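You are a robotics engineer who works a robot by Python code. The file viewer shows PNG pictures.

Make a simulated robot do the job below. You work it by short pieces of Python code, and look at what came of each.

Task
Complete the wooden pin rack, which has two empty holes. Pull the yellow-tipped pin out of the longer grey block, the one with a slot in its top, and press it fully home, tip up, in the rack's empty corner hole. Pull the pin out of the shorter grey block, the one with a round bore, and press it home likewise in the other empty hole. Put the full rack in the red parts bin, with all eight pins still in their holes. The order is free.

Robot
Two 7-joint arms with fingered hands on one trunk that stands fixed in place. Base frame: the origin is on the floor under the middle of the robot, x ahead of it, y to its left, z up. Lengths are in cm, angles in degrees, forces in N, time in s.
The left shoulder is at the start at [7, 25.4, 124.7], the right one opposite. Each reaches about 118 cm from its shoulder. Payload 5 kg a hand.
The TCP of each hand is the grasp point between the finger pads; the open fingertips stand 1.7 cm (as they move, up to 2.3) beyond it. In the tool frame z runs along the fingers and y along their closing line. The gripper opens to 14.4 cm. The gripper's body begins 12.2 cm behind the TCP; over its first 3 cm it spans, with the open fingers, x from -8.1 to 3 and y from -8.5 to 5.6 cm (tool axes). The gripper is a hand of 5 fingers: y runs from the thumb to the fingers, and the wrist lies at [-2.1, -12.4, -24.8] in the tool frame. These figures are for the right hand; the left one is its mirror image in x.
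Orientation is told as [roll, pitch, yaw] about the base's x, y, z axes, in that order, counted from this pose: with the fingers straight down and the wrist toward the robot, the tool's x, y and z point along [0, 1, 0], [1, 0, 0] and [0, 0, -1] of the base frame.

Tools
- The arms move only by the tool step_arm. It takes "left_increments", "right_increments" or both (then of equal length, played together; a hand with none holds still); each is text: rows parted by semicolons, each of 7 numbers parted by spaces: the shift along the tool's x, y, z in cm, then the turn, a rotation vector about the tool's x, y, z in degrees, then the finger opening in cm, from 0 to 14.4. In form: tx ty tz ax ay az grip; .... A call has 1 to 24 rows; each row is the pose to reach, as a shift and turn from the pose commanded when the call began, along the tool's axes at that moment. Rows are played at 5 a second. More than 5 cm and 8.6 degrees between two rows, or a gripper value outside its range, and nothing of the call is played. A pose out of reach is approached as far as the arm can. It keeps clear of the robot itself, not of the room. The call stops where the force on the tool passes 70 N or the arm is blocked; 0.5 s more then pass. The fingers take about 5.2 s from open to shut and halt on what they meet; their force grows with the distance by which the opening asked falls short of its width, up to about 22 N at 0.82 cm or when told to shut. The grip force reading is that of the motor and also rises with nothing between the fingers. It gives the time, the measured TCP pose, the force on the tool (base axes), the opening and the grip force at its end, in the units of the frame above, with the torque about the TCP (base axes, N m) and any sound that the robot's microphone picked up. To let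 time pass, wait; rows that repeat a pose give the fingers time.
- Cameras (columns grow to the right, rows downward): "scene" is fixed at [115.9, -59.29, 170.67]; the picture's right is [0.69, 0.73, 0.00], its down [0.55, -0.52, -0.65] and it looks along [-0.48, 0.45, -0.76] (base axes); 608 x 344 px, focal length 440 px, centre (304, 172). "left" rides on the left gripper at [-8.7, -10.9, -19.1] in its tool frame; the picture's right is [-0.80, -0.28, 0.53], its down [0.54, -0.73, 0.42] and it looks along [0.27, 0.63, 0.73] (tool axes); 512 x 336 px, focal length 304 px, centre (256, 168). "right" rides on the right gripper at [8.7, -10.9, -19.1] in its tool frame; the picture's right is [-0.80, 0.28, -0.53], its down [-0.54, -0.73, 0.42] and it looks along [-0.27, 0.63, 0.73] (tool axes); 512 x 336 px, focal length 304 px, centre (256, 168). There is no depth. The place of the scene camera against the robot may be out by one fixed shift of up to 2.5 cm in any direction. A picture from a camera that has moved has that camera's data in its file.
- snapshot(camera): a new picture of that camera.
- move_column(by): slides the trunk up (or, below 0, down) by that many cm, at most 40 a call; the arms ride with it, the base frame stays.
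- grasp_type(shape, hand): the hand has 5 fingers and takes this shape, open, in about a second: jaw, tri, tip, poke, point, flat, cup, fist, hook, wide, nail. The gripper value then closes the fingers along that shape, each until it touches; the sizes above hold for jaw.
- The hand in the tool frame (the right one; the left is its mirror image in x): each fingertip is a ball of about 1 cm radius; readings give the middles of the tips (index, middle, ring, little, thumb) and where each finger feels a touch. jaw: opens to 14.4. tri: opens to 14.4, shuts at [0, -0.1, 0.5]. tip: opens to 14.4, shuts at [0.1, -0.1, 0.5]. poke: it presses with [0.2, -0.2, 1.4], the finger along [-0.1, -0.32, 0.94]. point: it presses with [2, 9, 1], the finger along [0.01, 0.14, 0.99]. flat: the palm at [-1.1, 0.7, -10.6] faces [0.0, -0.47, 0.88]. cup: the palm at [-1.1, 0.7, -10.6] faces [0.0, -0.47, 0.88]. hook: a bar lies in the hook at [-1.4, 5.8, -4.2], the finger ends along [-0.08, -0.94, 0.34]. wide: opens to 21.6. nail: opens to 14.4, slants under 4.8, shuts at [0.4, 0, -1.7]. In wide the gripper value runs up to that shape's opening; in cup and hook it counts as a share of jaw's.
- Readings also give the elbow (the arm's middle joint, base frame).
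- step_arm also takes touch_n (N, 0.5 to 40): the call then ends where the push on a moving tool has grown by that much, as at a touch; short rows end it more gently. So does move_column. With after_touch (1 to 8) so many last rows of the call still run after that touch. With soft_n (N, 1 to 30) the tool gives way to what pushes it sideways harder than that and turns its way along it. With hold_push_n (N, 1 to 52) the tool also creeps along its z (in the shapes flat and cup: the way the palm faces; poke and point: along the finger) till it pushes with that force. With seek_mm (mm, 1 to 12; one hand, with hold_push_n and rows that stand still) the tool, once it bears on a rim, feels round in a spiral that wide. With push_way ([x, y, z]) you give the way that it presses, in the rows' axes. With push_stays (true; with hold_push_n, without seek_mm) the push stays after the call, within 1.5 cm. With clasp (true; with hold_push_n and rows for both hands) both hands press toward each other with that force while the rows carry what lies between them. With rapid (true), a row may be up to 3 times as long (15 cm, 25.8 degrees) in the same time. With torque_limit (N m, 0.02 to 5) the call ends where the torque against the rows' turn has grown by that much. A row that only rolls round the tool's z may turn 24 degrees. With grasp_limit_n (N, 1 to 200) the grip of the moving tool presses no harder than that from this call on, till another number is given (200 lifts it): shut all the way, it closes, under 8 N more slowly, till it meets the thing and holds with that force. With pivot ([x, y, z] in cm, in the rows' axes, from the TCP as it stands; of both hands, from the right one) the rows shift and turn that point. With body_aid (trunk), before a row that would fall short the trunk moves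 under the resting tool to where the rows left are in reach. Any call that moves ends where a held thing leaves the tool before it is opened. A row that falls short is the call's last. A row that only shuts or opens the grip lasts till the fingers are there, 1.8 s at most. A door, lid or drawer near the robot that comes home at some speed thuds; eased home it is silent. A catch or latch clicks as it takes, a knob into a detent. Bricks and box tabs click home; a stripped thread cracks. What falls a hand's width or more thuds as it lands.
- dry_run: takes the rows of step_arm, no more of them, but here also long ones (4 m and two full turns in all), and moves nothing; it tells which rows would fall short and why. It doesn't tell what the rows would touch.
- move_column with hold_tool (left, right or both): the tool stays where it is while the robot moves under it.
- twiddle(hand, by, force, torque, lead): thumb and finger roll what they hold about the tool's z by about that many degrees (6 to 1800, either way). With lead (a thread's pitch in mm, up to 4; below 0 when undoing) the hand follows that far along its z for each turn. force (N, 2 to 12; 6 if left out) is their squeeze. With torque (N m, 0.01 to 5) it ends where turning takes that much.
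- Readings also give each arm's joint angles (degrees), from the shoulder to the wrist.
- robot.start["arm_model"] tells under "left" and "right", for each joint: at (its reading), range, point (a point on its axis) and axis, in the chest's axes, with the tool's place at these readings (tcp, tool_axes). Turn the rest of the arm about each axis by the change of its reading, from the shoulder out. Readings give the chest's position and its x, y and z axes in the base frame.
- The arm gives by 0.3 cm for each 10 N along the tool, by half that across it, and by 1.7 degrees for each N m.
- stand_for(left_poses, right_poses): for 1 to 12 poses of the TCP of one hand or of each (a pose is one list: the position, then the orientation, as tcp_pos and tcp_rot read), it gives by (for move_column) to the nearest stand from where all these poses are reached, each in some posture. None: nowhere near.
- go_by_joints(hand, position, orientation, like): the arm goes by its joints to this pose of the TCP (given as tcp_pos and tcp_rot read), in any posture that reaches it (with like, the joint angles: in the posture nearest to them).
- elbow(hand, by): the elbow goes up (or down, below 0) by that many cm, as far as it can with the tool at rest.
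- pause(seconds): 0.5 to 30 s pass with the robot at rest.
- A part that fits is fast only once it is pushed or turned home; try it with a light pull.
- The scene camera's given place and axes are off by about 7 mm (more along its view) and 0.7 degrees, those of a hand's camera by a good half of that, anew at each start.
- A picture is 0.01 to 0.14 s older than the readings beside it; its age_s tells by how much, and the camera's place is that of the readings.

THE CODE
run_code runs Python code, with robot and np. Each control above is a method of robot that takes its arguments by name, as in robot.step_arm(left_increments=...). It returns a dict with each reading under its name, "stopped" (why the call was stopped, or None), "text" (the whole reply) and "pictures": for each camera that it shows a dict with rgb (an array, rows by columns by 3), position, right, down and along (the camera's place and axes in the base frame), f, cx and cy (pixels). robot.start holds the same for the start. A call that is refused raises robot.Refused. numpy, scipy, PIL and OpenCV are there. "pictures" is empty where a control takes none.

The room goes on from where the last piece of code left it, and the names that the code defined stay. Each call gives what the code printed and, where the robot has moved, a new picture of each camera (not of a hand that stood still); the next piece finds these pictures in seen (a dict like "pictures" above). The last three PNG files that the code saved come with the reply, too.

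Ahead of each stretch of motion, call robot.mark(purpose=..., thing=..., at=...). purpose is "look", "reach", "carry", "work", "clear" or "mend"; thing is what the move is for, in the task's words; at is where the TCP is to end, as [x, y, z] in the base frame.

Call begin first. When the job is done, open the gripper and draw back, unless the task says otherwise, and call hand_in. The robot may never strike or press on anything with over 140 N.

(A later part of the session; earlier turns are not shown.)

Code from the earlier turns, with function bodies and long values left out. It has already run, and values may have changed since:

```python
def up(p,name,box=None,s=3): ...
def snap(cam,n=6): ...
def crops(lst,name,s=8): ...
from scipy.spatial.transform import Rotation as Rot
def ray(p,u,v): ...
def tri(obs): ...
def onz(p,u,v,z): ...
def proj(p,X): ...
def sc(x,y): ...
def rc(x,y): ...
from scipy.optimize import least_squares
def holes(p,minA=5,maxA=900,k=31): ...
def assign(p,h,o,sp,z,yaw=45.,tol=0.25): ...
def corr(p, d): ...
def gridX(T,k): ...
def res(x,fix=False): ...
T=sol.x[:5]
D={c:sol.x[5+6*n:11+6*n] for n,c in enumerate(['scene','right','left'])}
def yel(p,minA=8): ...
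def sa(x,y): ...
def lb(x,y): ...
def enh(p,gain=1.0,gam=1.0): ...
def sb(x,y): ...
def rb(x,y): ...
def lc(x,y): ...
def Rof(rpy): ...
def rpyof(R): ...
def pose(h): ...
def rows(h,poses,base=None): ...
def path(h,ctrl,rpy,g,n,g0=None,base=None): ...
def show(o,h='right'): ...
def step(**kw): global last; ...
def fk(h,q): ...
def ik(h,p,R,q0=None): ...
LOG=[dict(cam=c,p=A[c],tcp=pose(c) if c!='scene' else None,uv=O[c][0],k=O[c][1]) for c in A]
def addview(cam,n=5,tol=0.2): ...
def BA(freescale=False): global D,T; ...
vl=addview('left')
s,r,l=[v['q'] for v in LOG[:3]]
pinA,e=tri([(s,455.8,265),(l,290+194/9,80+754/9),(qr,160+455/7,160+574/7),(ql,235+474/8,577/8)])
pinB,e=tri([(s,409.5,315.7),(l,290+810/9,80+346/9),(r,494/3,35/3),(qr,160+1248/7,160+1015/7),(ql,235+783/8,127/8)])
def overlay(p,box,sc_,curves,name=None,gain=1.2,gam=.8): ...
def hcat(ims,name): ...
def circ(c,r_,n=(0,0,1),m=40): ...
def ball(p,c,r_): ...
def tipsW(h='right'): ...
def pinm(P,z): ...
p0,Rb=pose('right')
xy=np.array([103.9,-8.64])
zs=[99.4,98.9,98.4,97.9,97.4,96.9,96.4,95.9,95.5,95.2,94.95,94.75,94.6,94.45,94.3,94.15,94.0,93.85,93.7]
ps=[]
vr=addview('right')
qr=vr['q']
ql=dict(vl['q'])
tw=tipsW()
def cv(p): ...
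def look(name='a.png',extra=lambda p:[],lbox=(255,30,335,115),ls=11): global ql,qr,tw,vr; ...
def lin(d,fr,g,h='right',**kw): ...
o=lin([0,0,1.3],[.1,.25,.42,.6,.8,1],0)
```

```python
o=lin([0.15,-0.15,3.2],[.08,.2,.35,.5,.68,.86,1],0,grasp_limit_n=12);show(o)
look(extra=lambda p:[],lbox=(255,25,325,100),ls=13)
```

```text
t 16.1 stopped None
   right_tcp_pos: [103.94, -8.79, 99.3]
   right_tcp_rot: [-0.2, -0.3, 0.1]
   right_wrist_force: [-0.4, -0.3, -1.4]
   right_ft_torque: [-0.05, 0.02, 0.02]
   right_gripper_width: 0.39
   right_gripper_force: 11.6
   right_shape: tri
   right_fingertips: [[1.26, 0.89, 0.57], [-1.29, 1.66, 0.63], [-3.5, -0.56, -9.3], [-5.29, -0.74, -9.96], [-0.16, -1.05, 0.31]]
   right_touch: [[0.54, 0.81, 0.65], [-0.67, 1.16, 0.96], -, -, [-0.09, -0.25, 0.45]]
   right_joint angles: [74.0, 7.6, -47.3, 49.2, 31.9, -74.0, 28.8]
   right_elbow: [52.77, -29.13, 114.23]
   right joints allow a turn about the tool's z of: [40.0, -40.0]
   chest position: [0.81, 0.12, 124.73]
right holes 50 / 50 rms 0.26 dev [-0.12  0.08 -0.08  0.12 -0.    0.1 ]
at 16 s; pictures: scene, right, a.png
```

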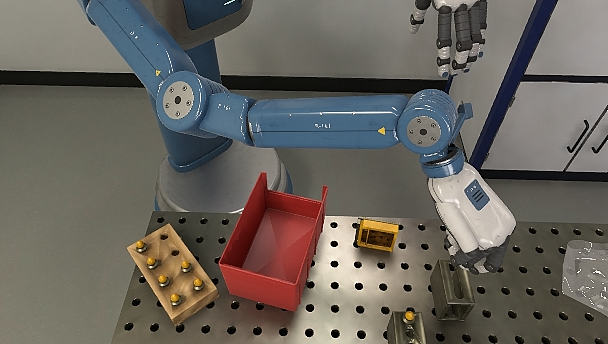

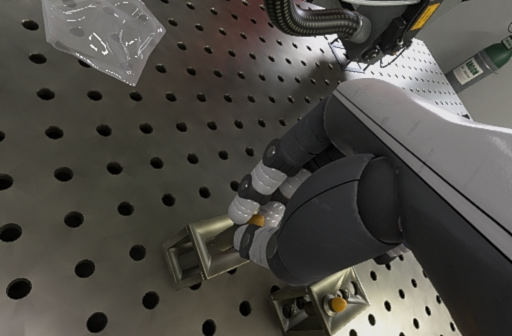

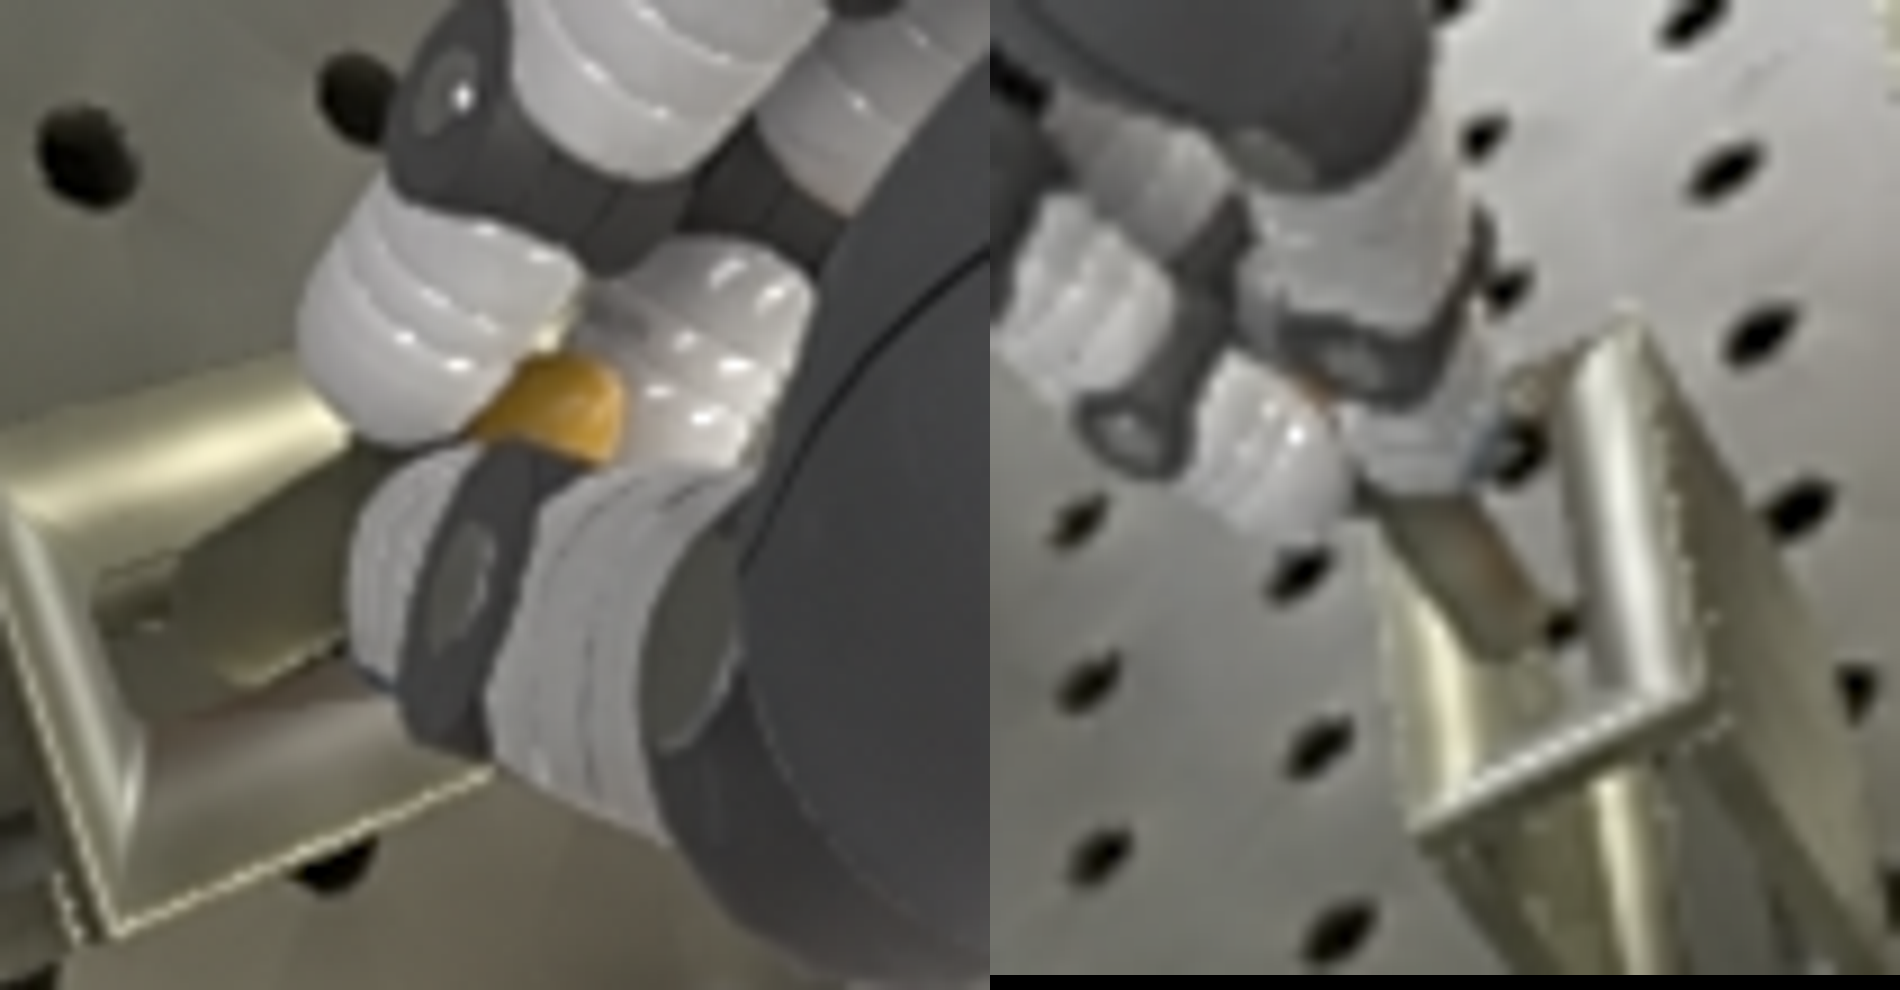

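```python
def togrid(X,T_):
    c,s_=np.cos(np.radians(T_[3])),np.sin(np.radians(T_[3]));d=np.asarray(X)[:2]-T_[:2]
    return np.array([d@[c,s_]/T_[4],d@[s_,-c]/T_[4],X[2]-T_[2]])
def fromgrid(g,T_=None):
    T_=T if T_ is None else T_
    return gridX(T_,np.array([g[:2]]))[0]+[0,0,g[2]]
ANCH=[(togrid(pinA,T),pinA+[.17,-.13,.57],np.array([.08,.08,.06]))]
gB=togrid(pinB,T);gA=togrid(pinA,T)
def BA():
    global T,D,s,r,l
    cams=['scene','right','left'];n=len(LOG)
    def f(x):
        T_=x[:5];out=[[(T_[4]-5)/0.001]]
        for g,X,sd in ANCH:out.append((fromgrid(g,T_)-X)/sd)
        for i,c in enumerate(cams):out.append(x[5+6*i:11+6*i]/([1.5]*3+[.5]*3 if c=='scene' else [.3]*3+[.3]*3))
        for j,v in enumerate(LOG):
            i=cams.index(v['cam']);e=x[23+6*j:29+6*j];q=corr(corr(v['p'],x[5+6*i:11+6*i]),e);v['q']=q
            rr=((proj(q,gridX(T_,v['k']))-v['uv'])/.25).ravel();out.append(rr/(1+(rr/2.5)**2)**.25)
            out.append(e/([1e-3]*6 if v['cam']=='scene' else [.05]*3+[.08]*3))
        return np.concatenate(out)
    so=least_squares(f,np.r_[T,D['scene'],D['right'],D['left'],np.zeros(6*n)]);f(so.x)
    print('T',so.x[:5].round(3).tolist());print(so.x[5:23].reshape(3,6));print('per view max',np.abs(so.x[23:].reshape(-1,6)).max(0),'last',so.x[-6:])
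    T=so.x[:5];D={c:so.x[5+6*i:11+6*i] for i,c in enumerate(cams)};s,r,l=[v['q'] for v in LOG[:3]]
BA();rgb=ql['rgb'];ql=dict(vl['q']);ql['rgb']=rgb;qr=vr['q']
def pinT(c,tx,ty,h='right'):
    # c: collar underside centre in tool frame; tx,ty: lean of the shank (deg) toward tool x / y
    p,R=pose(h);d=np.array([np.tan(np.radians(tx)),np.tan(np.radians(ty)),1]);d/=np.linalg.norm(d)
    return p+R@np.array(c),-(R@d)
prof=[(0.0,1.1,(0,255,0)),(1.25,.8,(0,0,255)),(2.4,.27,(255,0,0)),(-1.5,.8,(255,255,0)),(-3,.8,(255,0,255))]
def pinc(c,up_):return [(circ(c+up_*dz,rr,up_),col) for dz,rr,col in prof]
def fitpin(edges,pts,x0=(0,.4,1.7,0,0),ends=()):
    def f(x):
        c,u=pinT(x[:3],x[3],x[4]);out=[]
        for p,a,b in edges:
            o,d=ray(p,a,b);n=np.cross(d,u);n/=np.linalg.norm(n);out.append((abs(n@(o-c))-.8)/.04)
        for p,a,b,dz in pts:
            o,d=ray(p,a,b);v=c+u*dz-o;out+=list((v-d*(d@v))/.06)
        for p,a,b in ends:
            o,d=ray(p,a,b);e=c-3*u;X=o+d*((e-o)@u)/(d@u);out.append((np.linalg.norm(X-e)-.76)/.08)
        out+=list((x-np.array(x0))/[.3,.3,.15,20,20]);return np.array(out)
    so=least_squares(f,np.array(x0,float));print('pin in tool',so.x,'res',so.fun);return so.x
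R_=lambda x,y:(qr,195+x/9,175+y/9);L_=lambda x,y:(ql,255+(x-990)/13,25+y/13)
xp=fitpin([R_(330,450),R_(220,520),L_(1385,530),L_(1450,625),L_(1490,510),L_(1540,590)],[(*R_(585,395),2.4)],ends=[L_(1510,657),R_(175,610),R_(235,685)])
hcat([overlay(qr,(195,195,285,275),11,pinc(*pinT(xp[:3],*xp[3:])),gain=1.6),overlay(ql,(270,45,310,85),22,pinc(*pinT(xp[:3],*xp[3:])))],'a.png')
```

```text
T [49.618, -42.339, 84.919, 44.958, 5.0]
[[ 0.1  -0.49  2.26 -0.07 -0.11 -0.24]
 [ 0.02  0.22 -0.73  0.14  0.01  0.27]
 [-0.27 -0.82 -0.16  0.15 -0.47 -0.01]]
per view max [0.05 0.05 0.09 0.04 0.04 0.06] last [-0.04  0.03 -0.09  0.04 -0.04  0.06]
pin in tool [ 0.05  0.44  1.93  5.62 -9.63] res [ 1.47  1.29 -3.22 -3.15 -0.98 -1.92 -0.58 -1.06  0.12  0.27  0.03  0.3   0.16  0.13  1.55  0.28 -0.48]
at 16 s; pictures: a.png
```

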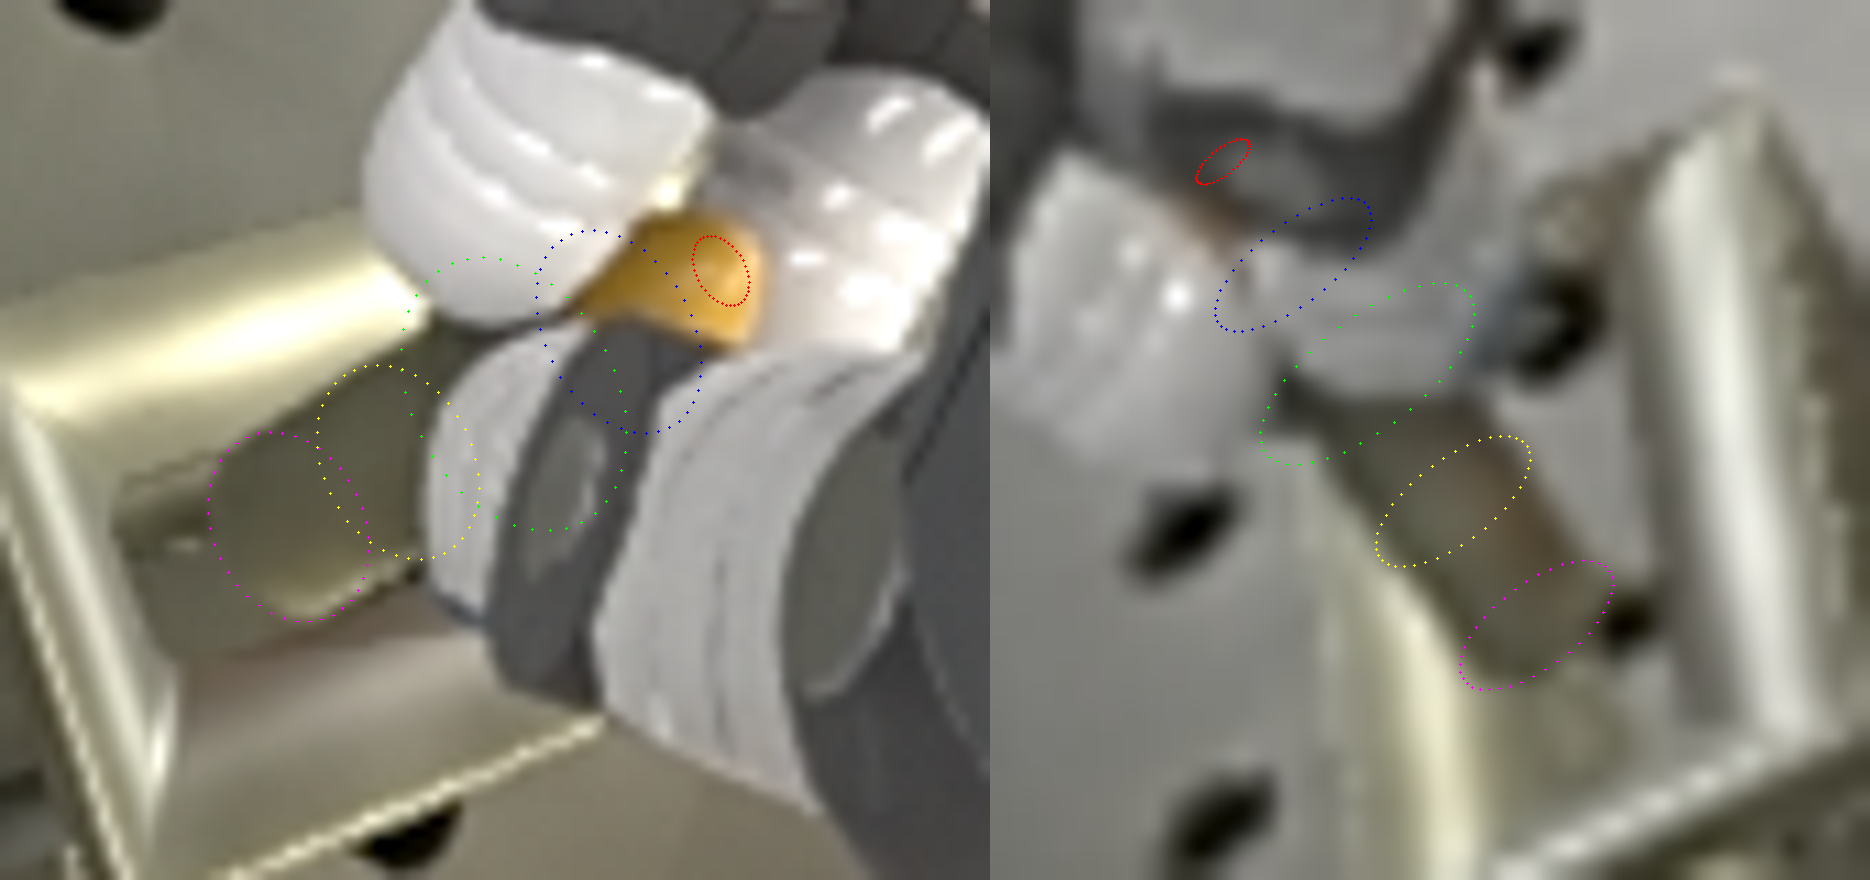

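```python
s1=corr(snap('scene'),D['scene'])
hcat([overlay(s1,(435,235,490,290),16,pinc(*pinT(xp[:3],*xp[3:])),gain=1.5),overlay(s1,(435,235,490,290),16,[],gain=1.5)],'a.png')
hcat([overlay(qr,(205,205,275,265),14,[],gain=1.8),overlay(ql,(270,45,310,85),22,[],gain=1.5)],'b.png')
rp=[]
for a,b in [((176,205),(1204,768)),((252,322),(1319,572)),((333,446),(1421,397)),((417,577),(1509,243)),((492,346),(1251,284)),((580,470),(1353,132))]:
    x,e=tri([sc(*a),rc(*b)]);rp.append(x)
rp=np.array(rp);print(rp)
loc=np.array([[-7.5,-2.5],[-2.5,-2.5],[2.5,-2.5],[7.5,-2.5],[2.5,2.5],[7.5,2.5]])
def rk(x,L):
    c,s_=np.cos(np.radians(x[2])),np.sin(np.radians(x[2]));return x[:2]+np.atleast_2d(L)@np.array([[c,s_],[-s_,c]])
so=least_squares(lambda x:(rk(x,loc)-rp[:,:2]).ravel(),[64,-47,-4.]);RK=so.x;print(RK,so.fun,rk(RK,[[-7.5,2.5],[-2.5,2.5]]))
for n,a,b in [('h corner',(345,155),(982,668)),('h2',(422,266),(1112,480)),('c1',(378,57),(815,712)),('c2',(83,232),(1212,940)),('c3',(398,735),(1596,250)),('c4',(712,517),(1300,40))]:
    print(n,tri([sc(*a),rc(*b)]))
```

```text
[[ 56.26 -49.66  90.45]
 [ 61.2  -50.03  90.4 ]
 [ 66.2  -50.39  90.41]
 [ 71.15 -50.74  90.4 ]
 [ 66.56 -45.4   90.39]
 [ 71.55 -45.75  90.46]]
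[ 63.89 -47.71  -4.15] [-0.03 -0.    0.01  0.01 -0.    0.    0.03 -0.   -0.    0.01 -0.   -0.01] [[ 56.59 -44.68]
 [ 61.57 -45.04]]
h corner (array([ 56.61, -44.71,  88.28]), [0.04, 0.04])
h2 (array([ 61.57, -45.11,  88.27]), [0.03, 0.03])
c1 (array([ 54.33, -42.13,  88.53]), [0.01, 0.01])
c2 (array([ 53.7 , -51.96,  88.43]), [0.03, 0.03])
c3 (array([ 73.55, -53.45,  88.38]), [0.02, 0.02])
c4 (array([ 74.23, -43.56,  88.52]), [0.03, 0.03])
at 16 s; pictures: a.png, b.png
```

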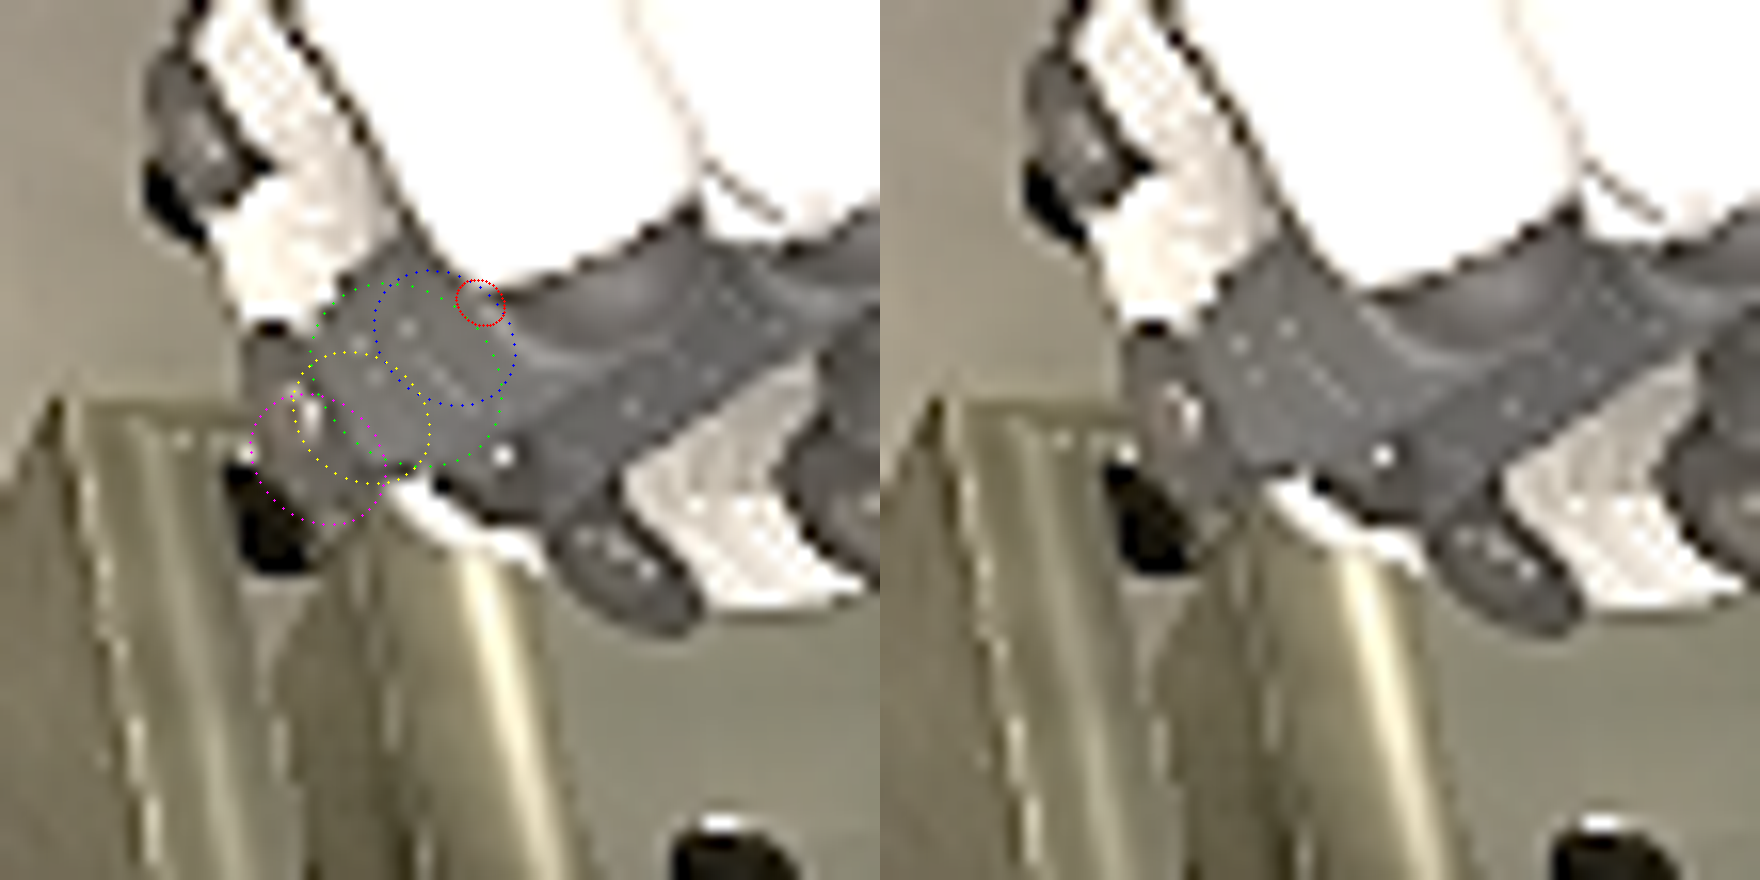

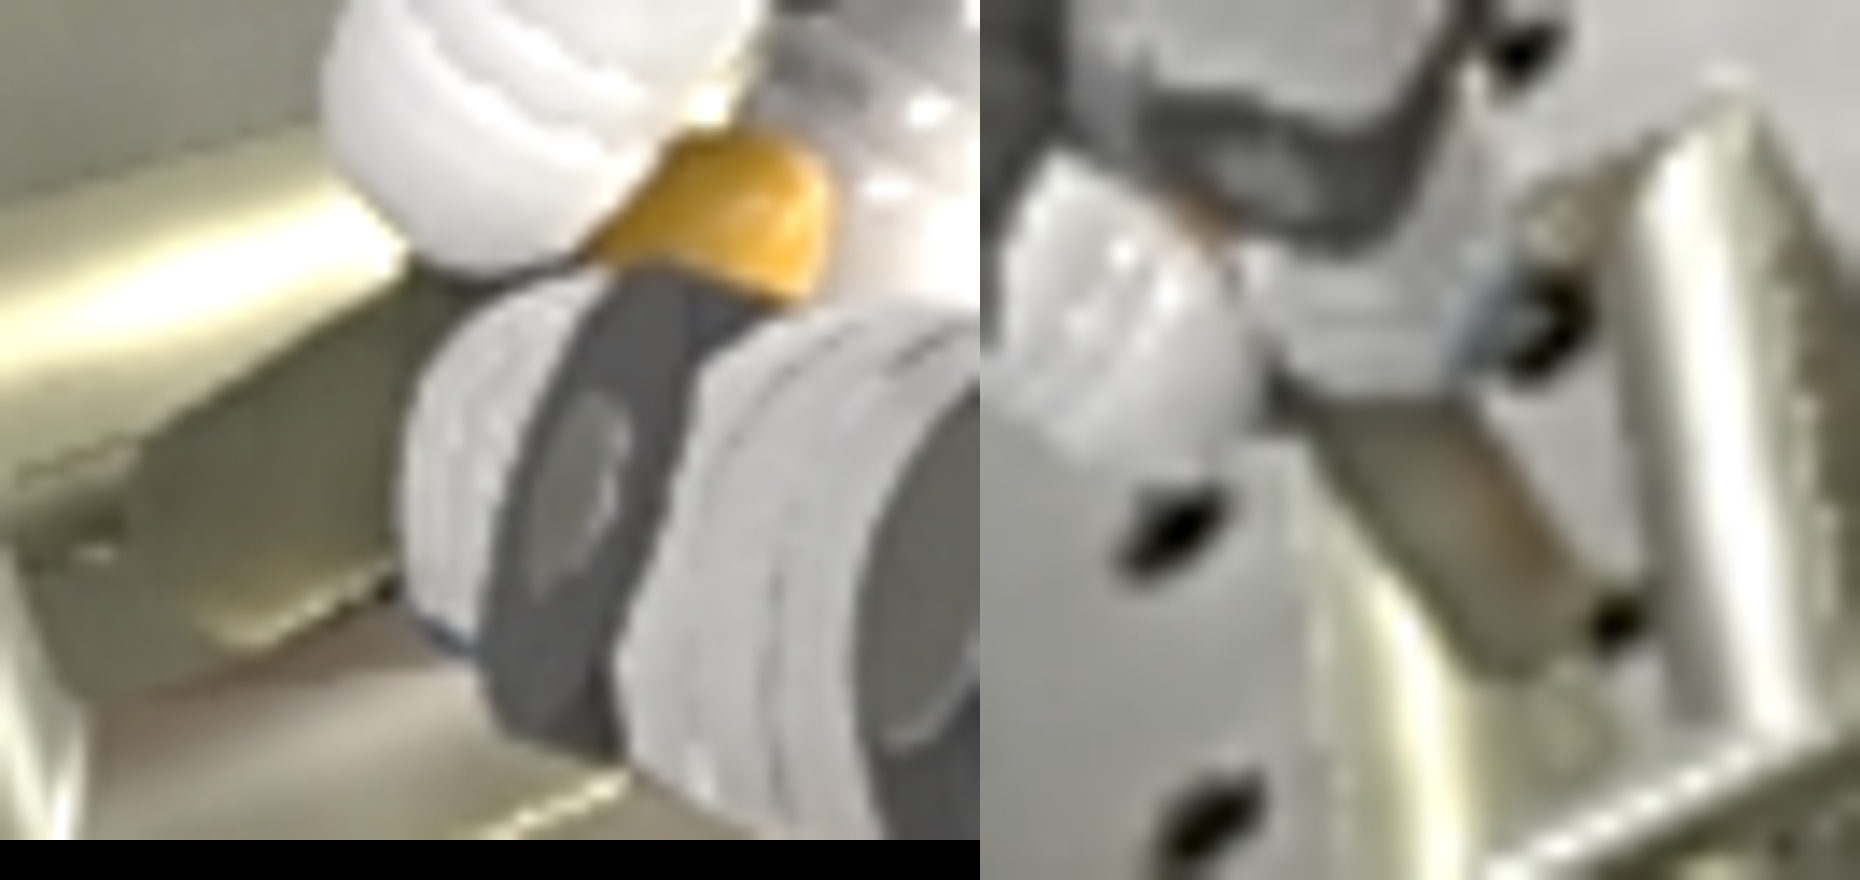

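```python
zr=T[2]+3.5
def plumb(xp,yaw):
    d=np.array([np.tan(np.radians(xp[3])),np.tan(np.radians(xp[4])),1]);d/=np.linalg.norm(d)
    Ry=Rof([0,0,yaw]);w=Ry@d;ax=np.cross(w,[0,0,-1.]);R=Rot.from_rotvec(ax/np.linalg.norm(ax)*np.arccos(-w[2])).as_matrix()@Ry
    return R,np.array(xp[:3])+3*d
h1=np.r_[rk(RK,[-7.5,2.5])[0],zr]
Rt,bt=plumb(xp,0);tgt=h1+[0,0,1.8]-Rt@bt;print(tgt,rpyof(Rt))
pr=path('right',[[102,-10,112],[58,-43.6,117],tgt],rpyof(Rt),0,24)
print(np.array([p for p,_,_ in pr])[6:19])
print(robot.dry_run(right_increments=rows('right',pr))['text'])
robot.mark(purpose='carry',thing="pin from the longer block to the rack's empty corner hole",at=[float(x) for x in tgt-[0,0,4.3]])
o=step(right_increments=rows('right',pr));show(o)
vr=addview('right');BA();qr=vr['q'];s1=corr(snap('scene'),D['scene'])
pc=pinc(*pinT(xp[:3],*xp[3:]))+[(circ(h1,.83),(0,255,255))]
hcat([overlay(qr,(185,195,285,285),10,pc,gain=1.3),overlay(s1,(135,195,190,250),16,pc)],'a.png')
```

```text
[ 55.83 -44.54  95.05] [-5.62 -9.58  0.47]
[[ 93.21 -16.79 108.1 ]
 [ 90.36 -18.94 108.9 ]
 [ 87.48 -21.11 109.5 ]
 [ 84.57 -23.3  109.9 ]
 [ 81.65 -25.5  110.12]
 [ 78.73 -27.7  110.16]
 [ 75.8  -29.9  110.01]
 [ 72.89 -32.09 109.64]
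 [ 70.   -34.25 109.05]
 [ 67.15 -36.38 108.17]
 [ 64.38 -38.44 106.96]
 [ 61.75 -40.38 105.34]
 [ 59.45 -42.06 103.28]]
every row is in reach
right fingertips at the last pose, as now bent (base frame): [[56.8, -43.1, 94.6], [57.5, -45.7, 94.8], [53.7, -47.0, 104.4], [53.3, -48.7, 105.2], [54.9, -44.5, 94.6]]
t 22.2 stopped None
   right_tcp_pos: [55.71, -44.46, 95.06]
   right_tcp_rot: [-5.5, -9.2, 0.2]
   right_wrist_force: [-1.1, 0.4, -0.4]
   right_ft_torque: [-0.04, -0.01, 0.02]
   right_gripper_width: 0.37
   right_gripper_force: 12.2
   right_shape: tri
   right_fingertips: [[1.26, 0.91, 0.59], [-1.12, 1.62, 0.66], [-3.5, -0.56, -9.3], [-5.29, -0.74, -9.96], [-0.16, -1.05, 0.31]]
   right_touch: [[0.65, 0.7, 0.68], [-0.7, 1.1, 1.02], -, -, [-0.16, -0.34, 0.49]]
   right_joint angles: [12.1, 100.3, -28.8, 139.9, 35.1, -50.9, 70.6]
   right_elbow: [8.6, -71.56, 131.86]
   right joints allow a turn about the tool's z of: [60.0, -360.0]
   chest position: [0.5, -0.17, 124.69]
right holes 11 / 11 rms 0.23 dev [ 0.17 -0.04 -0.08 -0.06 -0.14  0.02]
T [49.631, -42.337, 84.918, 44.944, 5.0]
[[ 0.09 -0.48  2.26 -0.07 -0.1  -0.23]
 [ 0.05  0.21 -0.72  0.13  0.01  0.28]
 [-0.28 -0.83 -0.14  0.16 -0.47 -0.  ]]
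per view max [0.05 0.05 0.09 0.04 0.05 0.06] last [ 0.05 -0.01 -0.05 -0.   -0.01  0.  ]
at 22 s; pictures: scene, right, a.png
```

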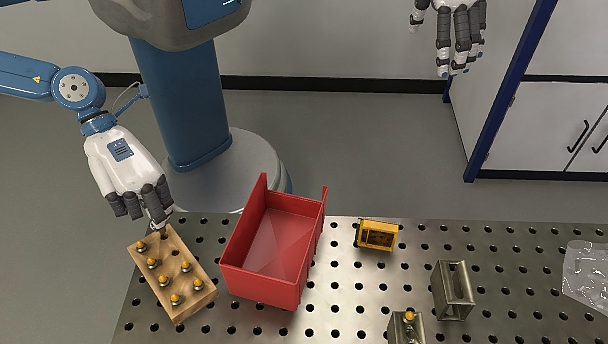

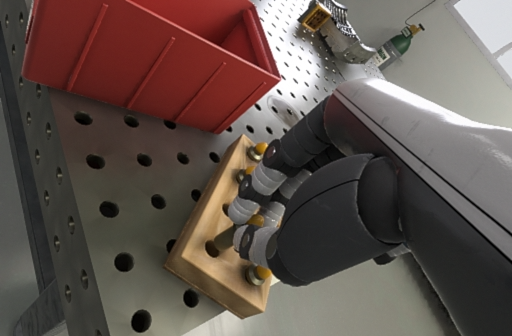

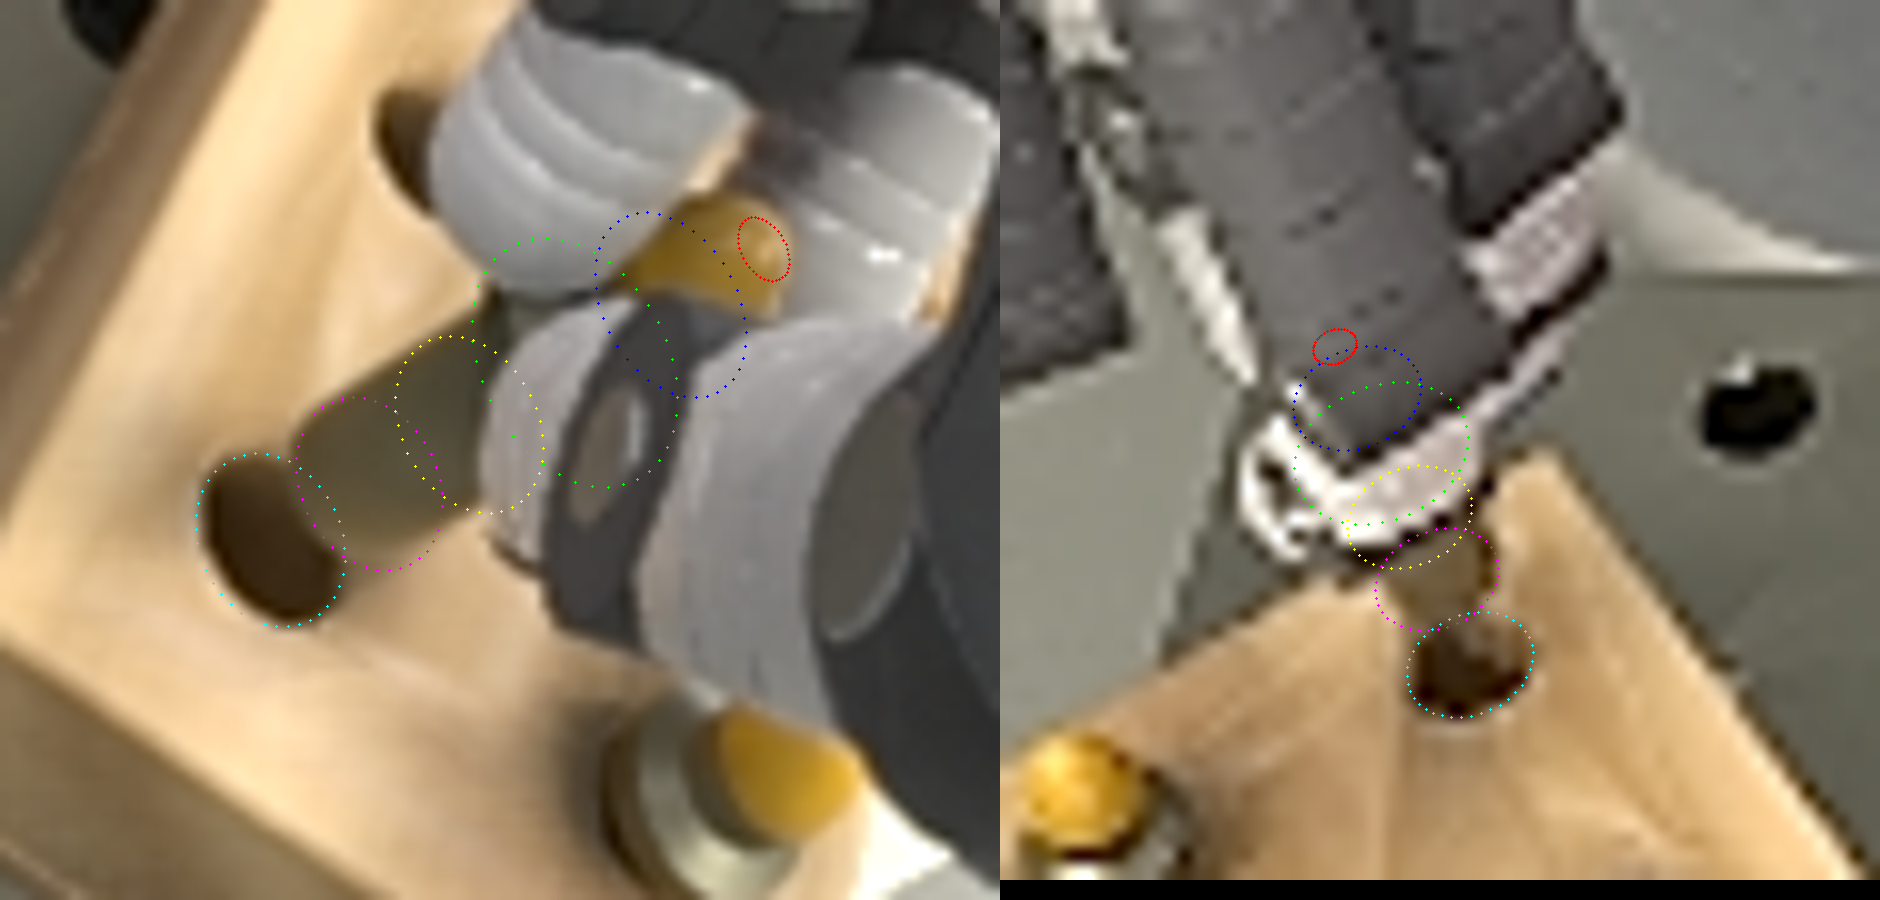

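```python
s1=corr(snap('scene',10),D['scene'])
hcat([overlay(qr,(200,210,250,262),18,[],gain=1.4),overlay(s1,(150,220,175,245),36,[],gain=1.5)],'a.png')
```

```text
at 22 s; pictures: a.png
```

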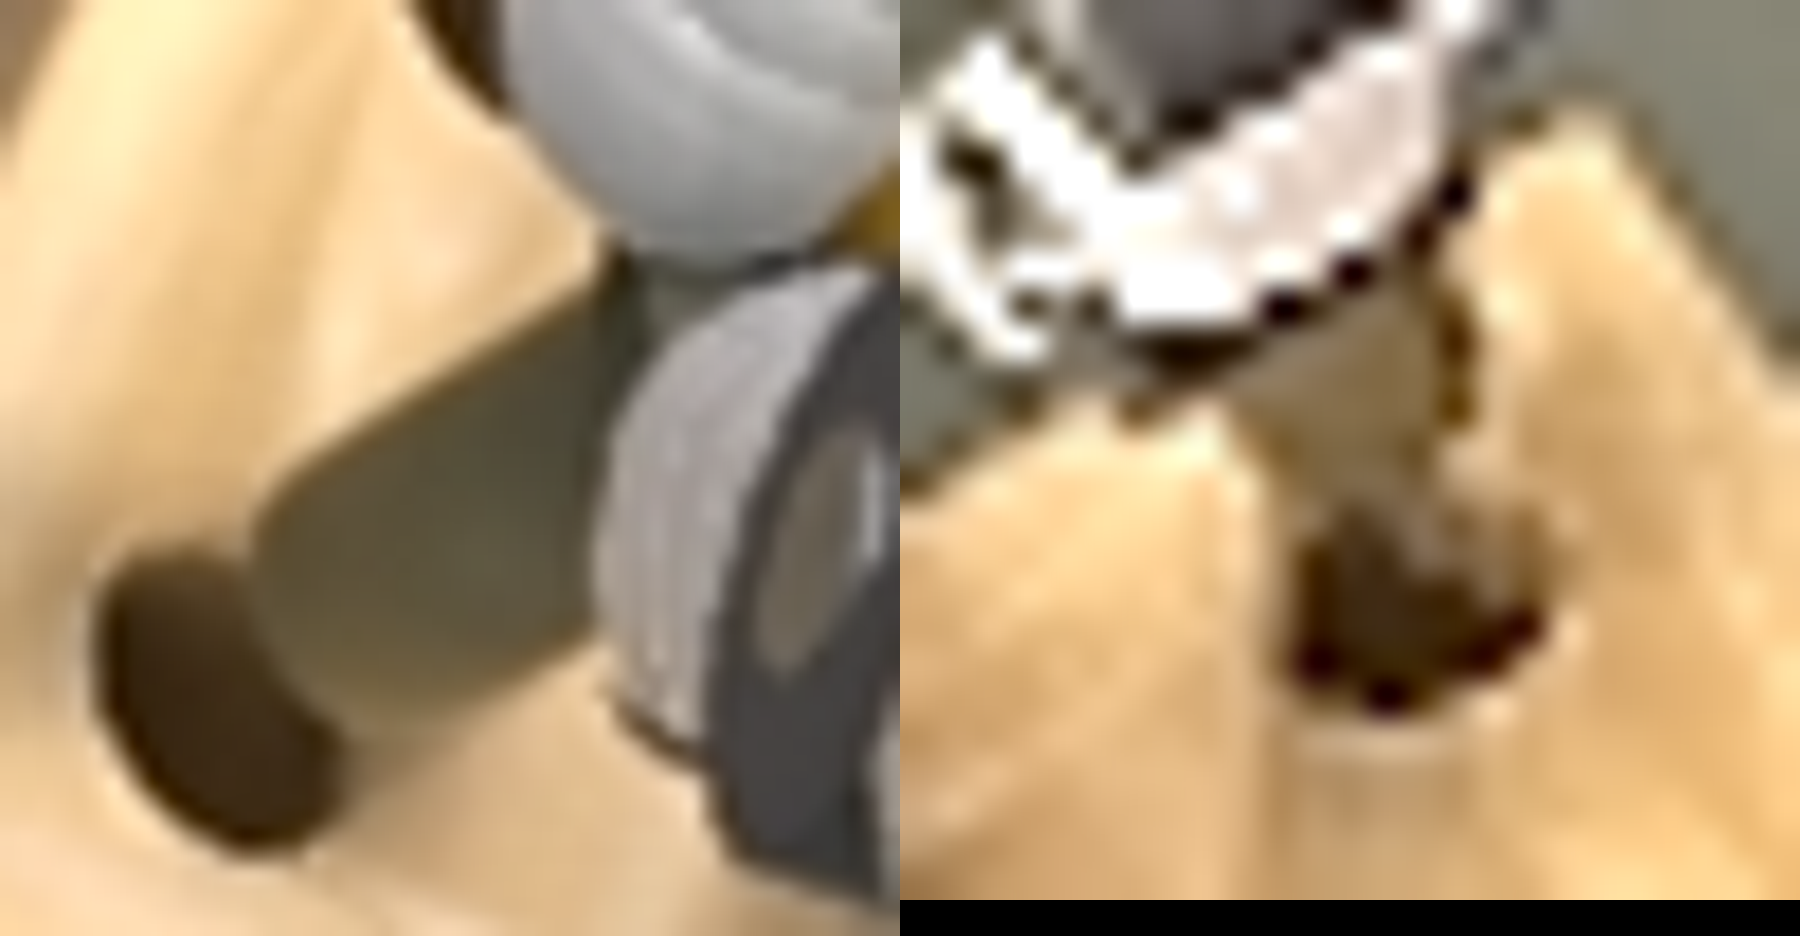

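```python
def fitpin(edges,pts,x0=(0,.4,1.8,0,0),ends=(),rad=.775,sd=(.12,.12,.15,20,20)):
    def f(x):
        c,u=pinT(x[:3],x[3],x[4]);out=[]
        for p,a,b in edges:
            o,d=ray(p,a,b);n=np.cross(d,u);n/=np.linalg.norm(n);out.append((abs(n@(o-c))-rad)/(.025 if p is qr else .06))
        for p,a,b,dz in pts:
            o,d=ray(p,a,b);v=c+u*dz-o;out+=list((v-d*(d@v))/.08)
        for p,a,b in ends:
            o,d=ray(p,a,b);e=c-3*u;X=o+d*((e-o)@u)/(d@u);out.append((np.linalg.norm(X-e)-rad+.02)/.08)
        out+=list((x-np.array(x0))/sd);return np.array(out)
    so=least_squares(f,np.array(x0,float));print('pin in tool',so.x,'sd',np.sqrt(np.diag(np.linalg.inv(so.jac.T@so.jac))),'\nres',so.fun)
    c,u=pinT(so.x[:3],*so.x[3:]);print('bottom',c-3*u,'axis',np.degrees(u[:2]));return so.x
def fithole(pts,z):
    X=np.array([onz(p,a,b,z)[:2] for p,a,b in pts]);so=least_squares(lambda x:np.linalg.norm(X-x[:2],axis=1)-x[2],[*X.mean(0),.8]);print('hole',so.x,so.fun);return so.x
R_=lambda x,y:(qr,200+x/18,210+y/18);S_=lambda x,y:(s1,150+(x-900)/36,220+y/36)
xp=fitpin([R_(570,297),R_(440,375),R_(320,455),R_(580,642),R_(480,695),S_(1235,425),S_(1275,480),S_(1462,280),S_(1480,350)],[(qr,185+755/10,195+245/10,2.4)],x0=(-.05,.42,1.8,5,-9),ends=[R_(250,560),R_(275,640),R_(345,720)])
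hh=fithole([R_(92,640),R_(130,770),R_(250,858),R_(335,800),R_(170,545),R_(110,580)],zr);print(h1)
```

```text
pin in tool [ 0.1   0.45  1.95  7.06 -9.46] sd [0.05 0.06 0.09 0.97 1.27] 
res [-1.12 -1.4  -3.04 -2.5  -2.44 -0.98 -1.99 -0.07 -1.37 -0.25 -0.89  0.35  0.26 -0.07  0.15  1.23  0.25  1.    0.1  -0.02]
bottom [ 56.46 -44.47  90.21] axis [ 0.2  -1.54]
hole [ 56.66 -44.71   0.84] [ 0.01 -0.04  0.04 -0.02 -0.02  0.03]
[ 56.59 -44.68  88.42]
at 22 s; pictures: none, as the robot has not moved
```

```python
def insert(xp,hole,drot,depths,touch=4):
    p0,Rb=pose('right');c,u=pinT(xp[:3],*xp[3:]);b0=c-3*u;bt=Rb.T@(b0-p0);ps=[]
    for i,dz in enumerate(depths):
        f=min(1,(i+1)/3);R=Rot.from_rotvec(np.radians(drot)*f).as_matrix()@Rb
        b=np.r_[b0[:2]+(np.array(hole[:2])-b0[:2])*f,b0[2]-dz];ps.append((b-R@bt,R,0))
    return step(right_increments=rows('right',ps),touch_n=touch)
o=insert(xp,[56.63,-44.70],np.array([-1.2,0,0]),[.2,.5,.85,1.2,1.5,1.75,1.95,2.15,2.4,2.7,3.0,3.3,3.6,3.85,4.05,4.25,4.45,4.65]);show(o)
def look2(name='a.png',extra=[],sbox=(135,205,195,265)):
    global vr,qr,s1
    vr=addview('right');qr=vr['q'];s1=corr(snap('scene'),D['scene'])
    hcat([overlay(qr,(185,185,305,295),9,extra,gain=1.3),overlay(s1,sbox,13,extra)],name)
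look2(extra=[(circ(h1,.83),(0,255,255))])
```

```text
t 26.6 stopped stopped in row 18 (right hand): the force on the tool changed by as much as was asked; the commanded pose now lies on the row's line, as far along as the tool got
   right_tcp_pos: [56.03, -44.45, 90.74]
   right_tcp_rot: [-6.3, -9.5, 0.5]
   right_wrist_force: [-0.1, -0.4, 0.4]
   right_ft_torque: [-0.02, -0.05, -0.01]
   right_gripper_width: 0.34
   right_gripper_force: 12.0
   right_shape: tri
   right_fingertips: [[1.26, 0.91, 0.59], [-1.33, 1.44, 0.76], [-3.5, -0.56, -9.3], [-5.29, -0.74, -9.96], [-0.01, -0.96, 0.29]]
   right_touch: [[0.56, 0.68, 0.51], [-0.7, 1.11, 1.08], -, -, [-0.2, -0.32, 0.52]]
   right_joint angles: [9.4, 95.4, -31.0, 138.4, 27.7, -52.4, 71.2]
   right_elbow: [9.43, -72.14, 127.53]
   right joints allow a turn about the tool's z of: [60.0, -40.0]
   chest position: [0.5, -0.16, 124.7]
   stopped in row 18 (right hand): the force on the tool changed by as much as was asked; the commanded pose now lies on the row's line, as far along as the tool got
right holes 11 / 11 rms 0.29 dev [ 0.05 -0.02 -0.06 -0.23 -0.3   0.03]
at 27 s; pictures: scene, right, a.png
```

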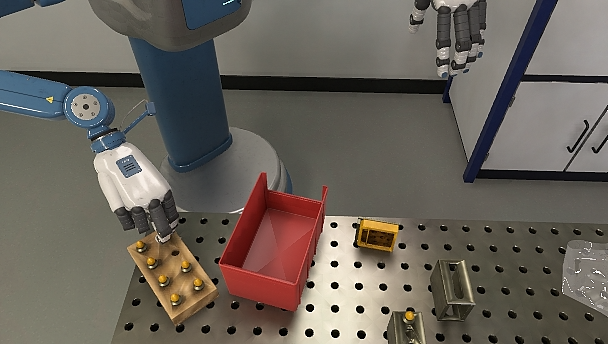

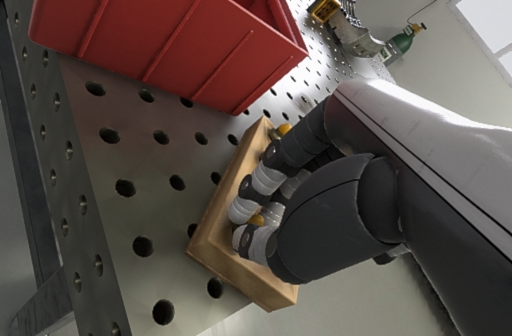

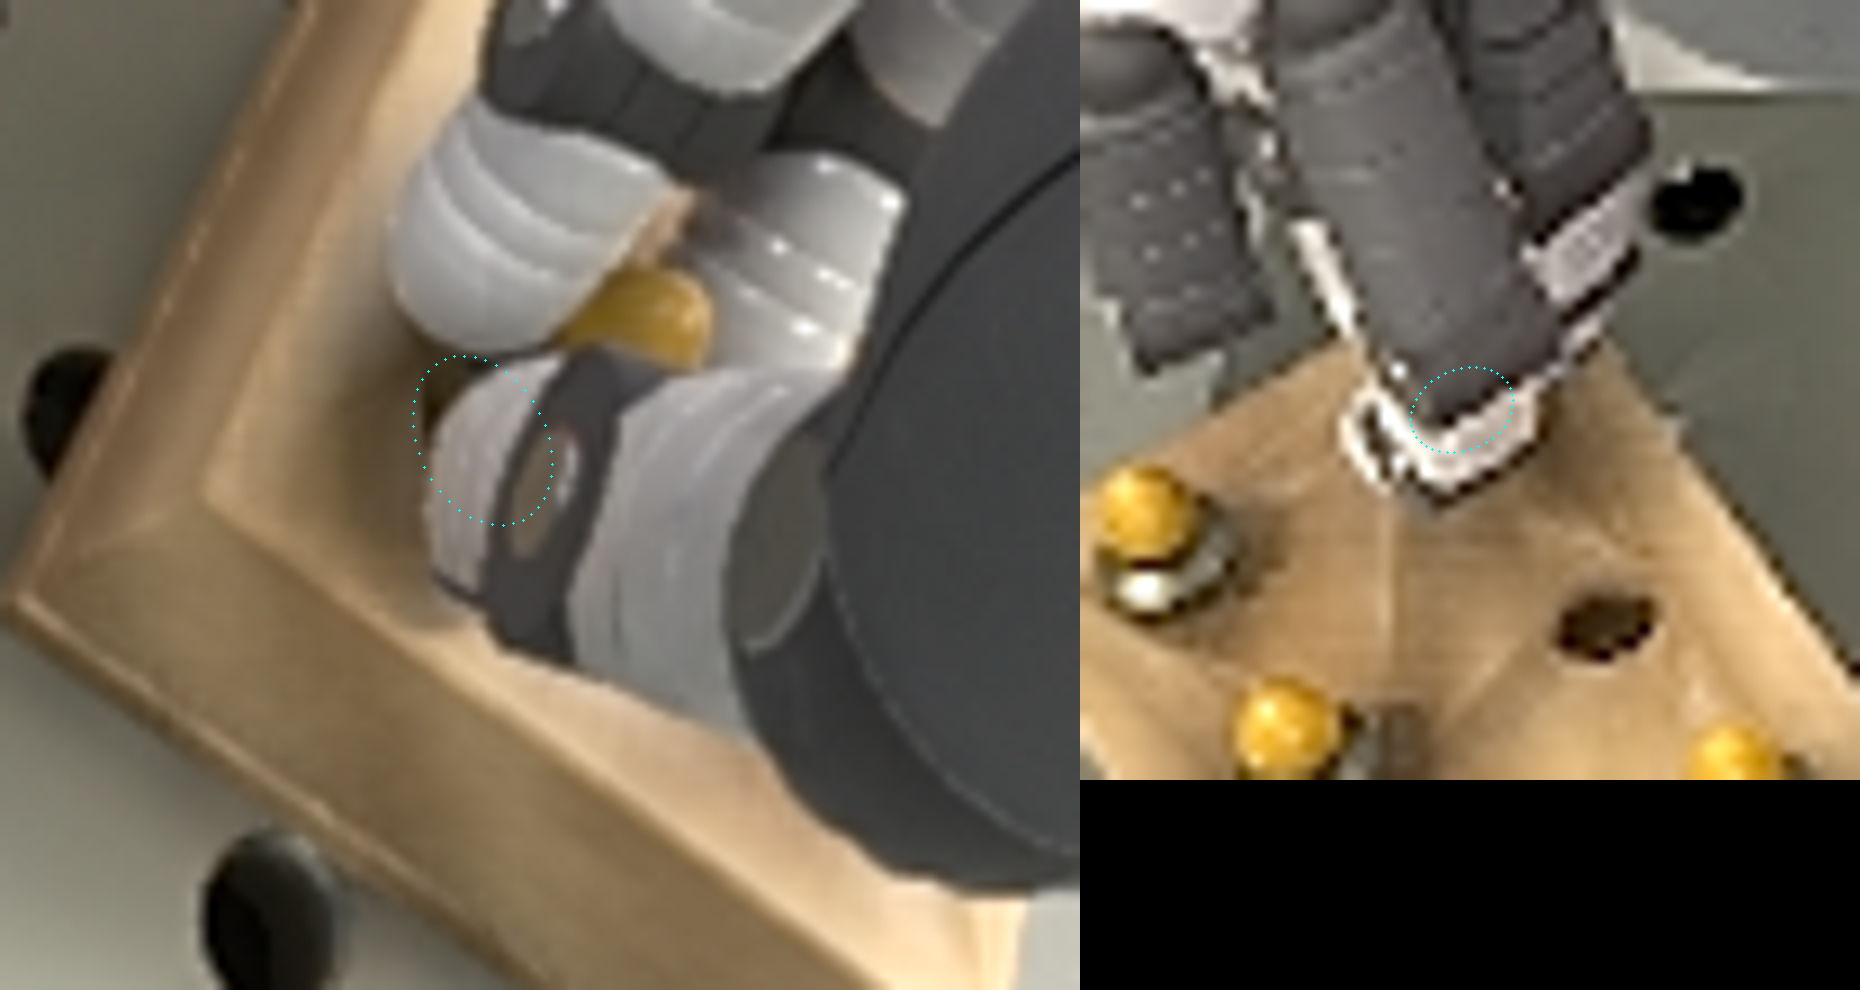

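```python
robot.mark(purpose='work',thing='press the pin home in the corner hole',at=[56.0,-44.5,90.5])
p0,Rb=pose('right');way=[float(x) for x in Rb.T@np.array([0,0,-1.])]
o=step(right_increments='; '.join(['0 0 0 0 0 0 0']*6),hold_push_n=20,push_way=way,grasp_limit_n=18);show(o)
look2()
```

```text
t 28.1 stopped None
   right_tcp_pos: [56.0, -44.37, 90.56]
   right_tcp_rot: [-6.9, -9.9, 0.5]
   right_wrist_force: [-3.9, -1.8, 19.8]
   right_mean force: [-2.38, -1.41, 15.57]
   right_ft_torque: [-0.07, -0.06, -0.04]
   right_gripper_width: 0.34
   right_gripper_force: 18.0
   right_shape: tri
   right_fingertips: [[1.38, 0.81, 0.52], [-1.33, 1.44, 0.76], [-3.5, -0.56, -9.3], [-5.29, -0.74, -9.96], [-0.08, -1.06, 0.31]]
   right_touch: [[0.73, 0.85, 0.94], [-0.77, 1.18, 1.27], -, -, [-0.13, -0.38, 0.57]]
   right_joint angles: [9.2, 94.5, -30.9, 138.3, 26.7, -53.2, 70.9]
   right_elbow: [9.58, -72.23, 127.04]
   right joints allow a turn about the tool's z of: [60.0, -40.0]
   chest position: [0.29, 0.09, 124.7]
right holes 9 / 9 rms 0.34 dev [ 0.17 -0.   -0.11  0.07 -0.38  0.06]
at 28 s; pictures: scene, a.png
```

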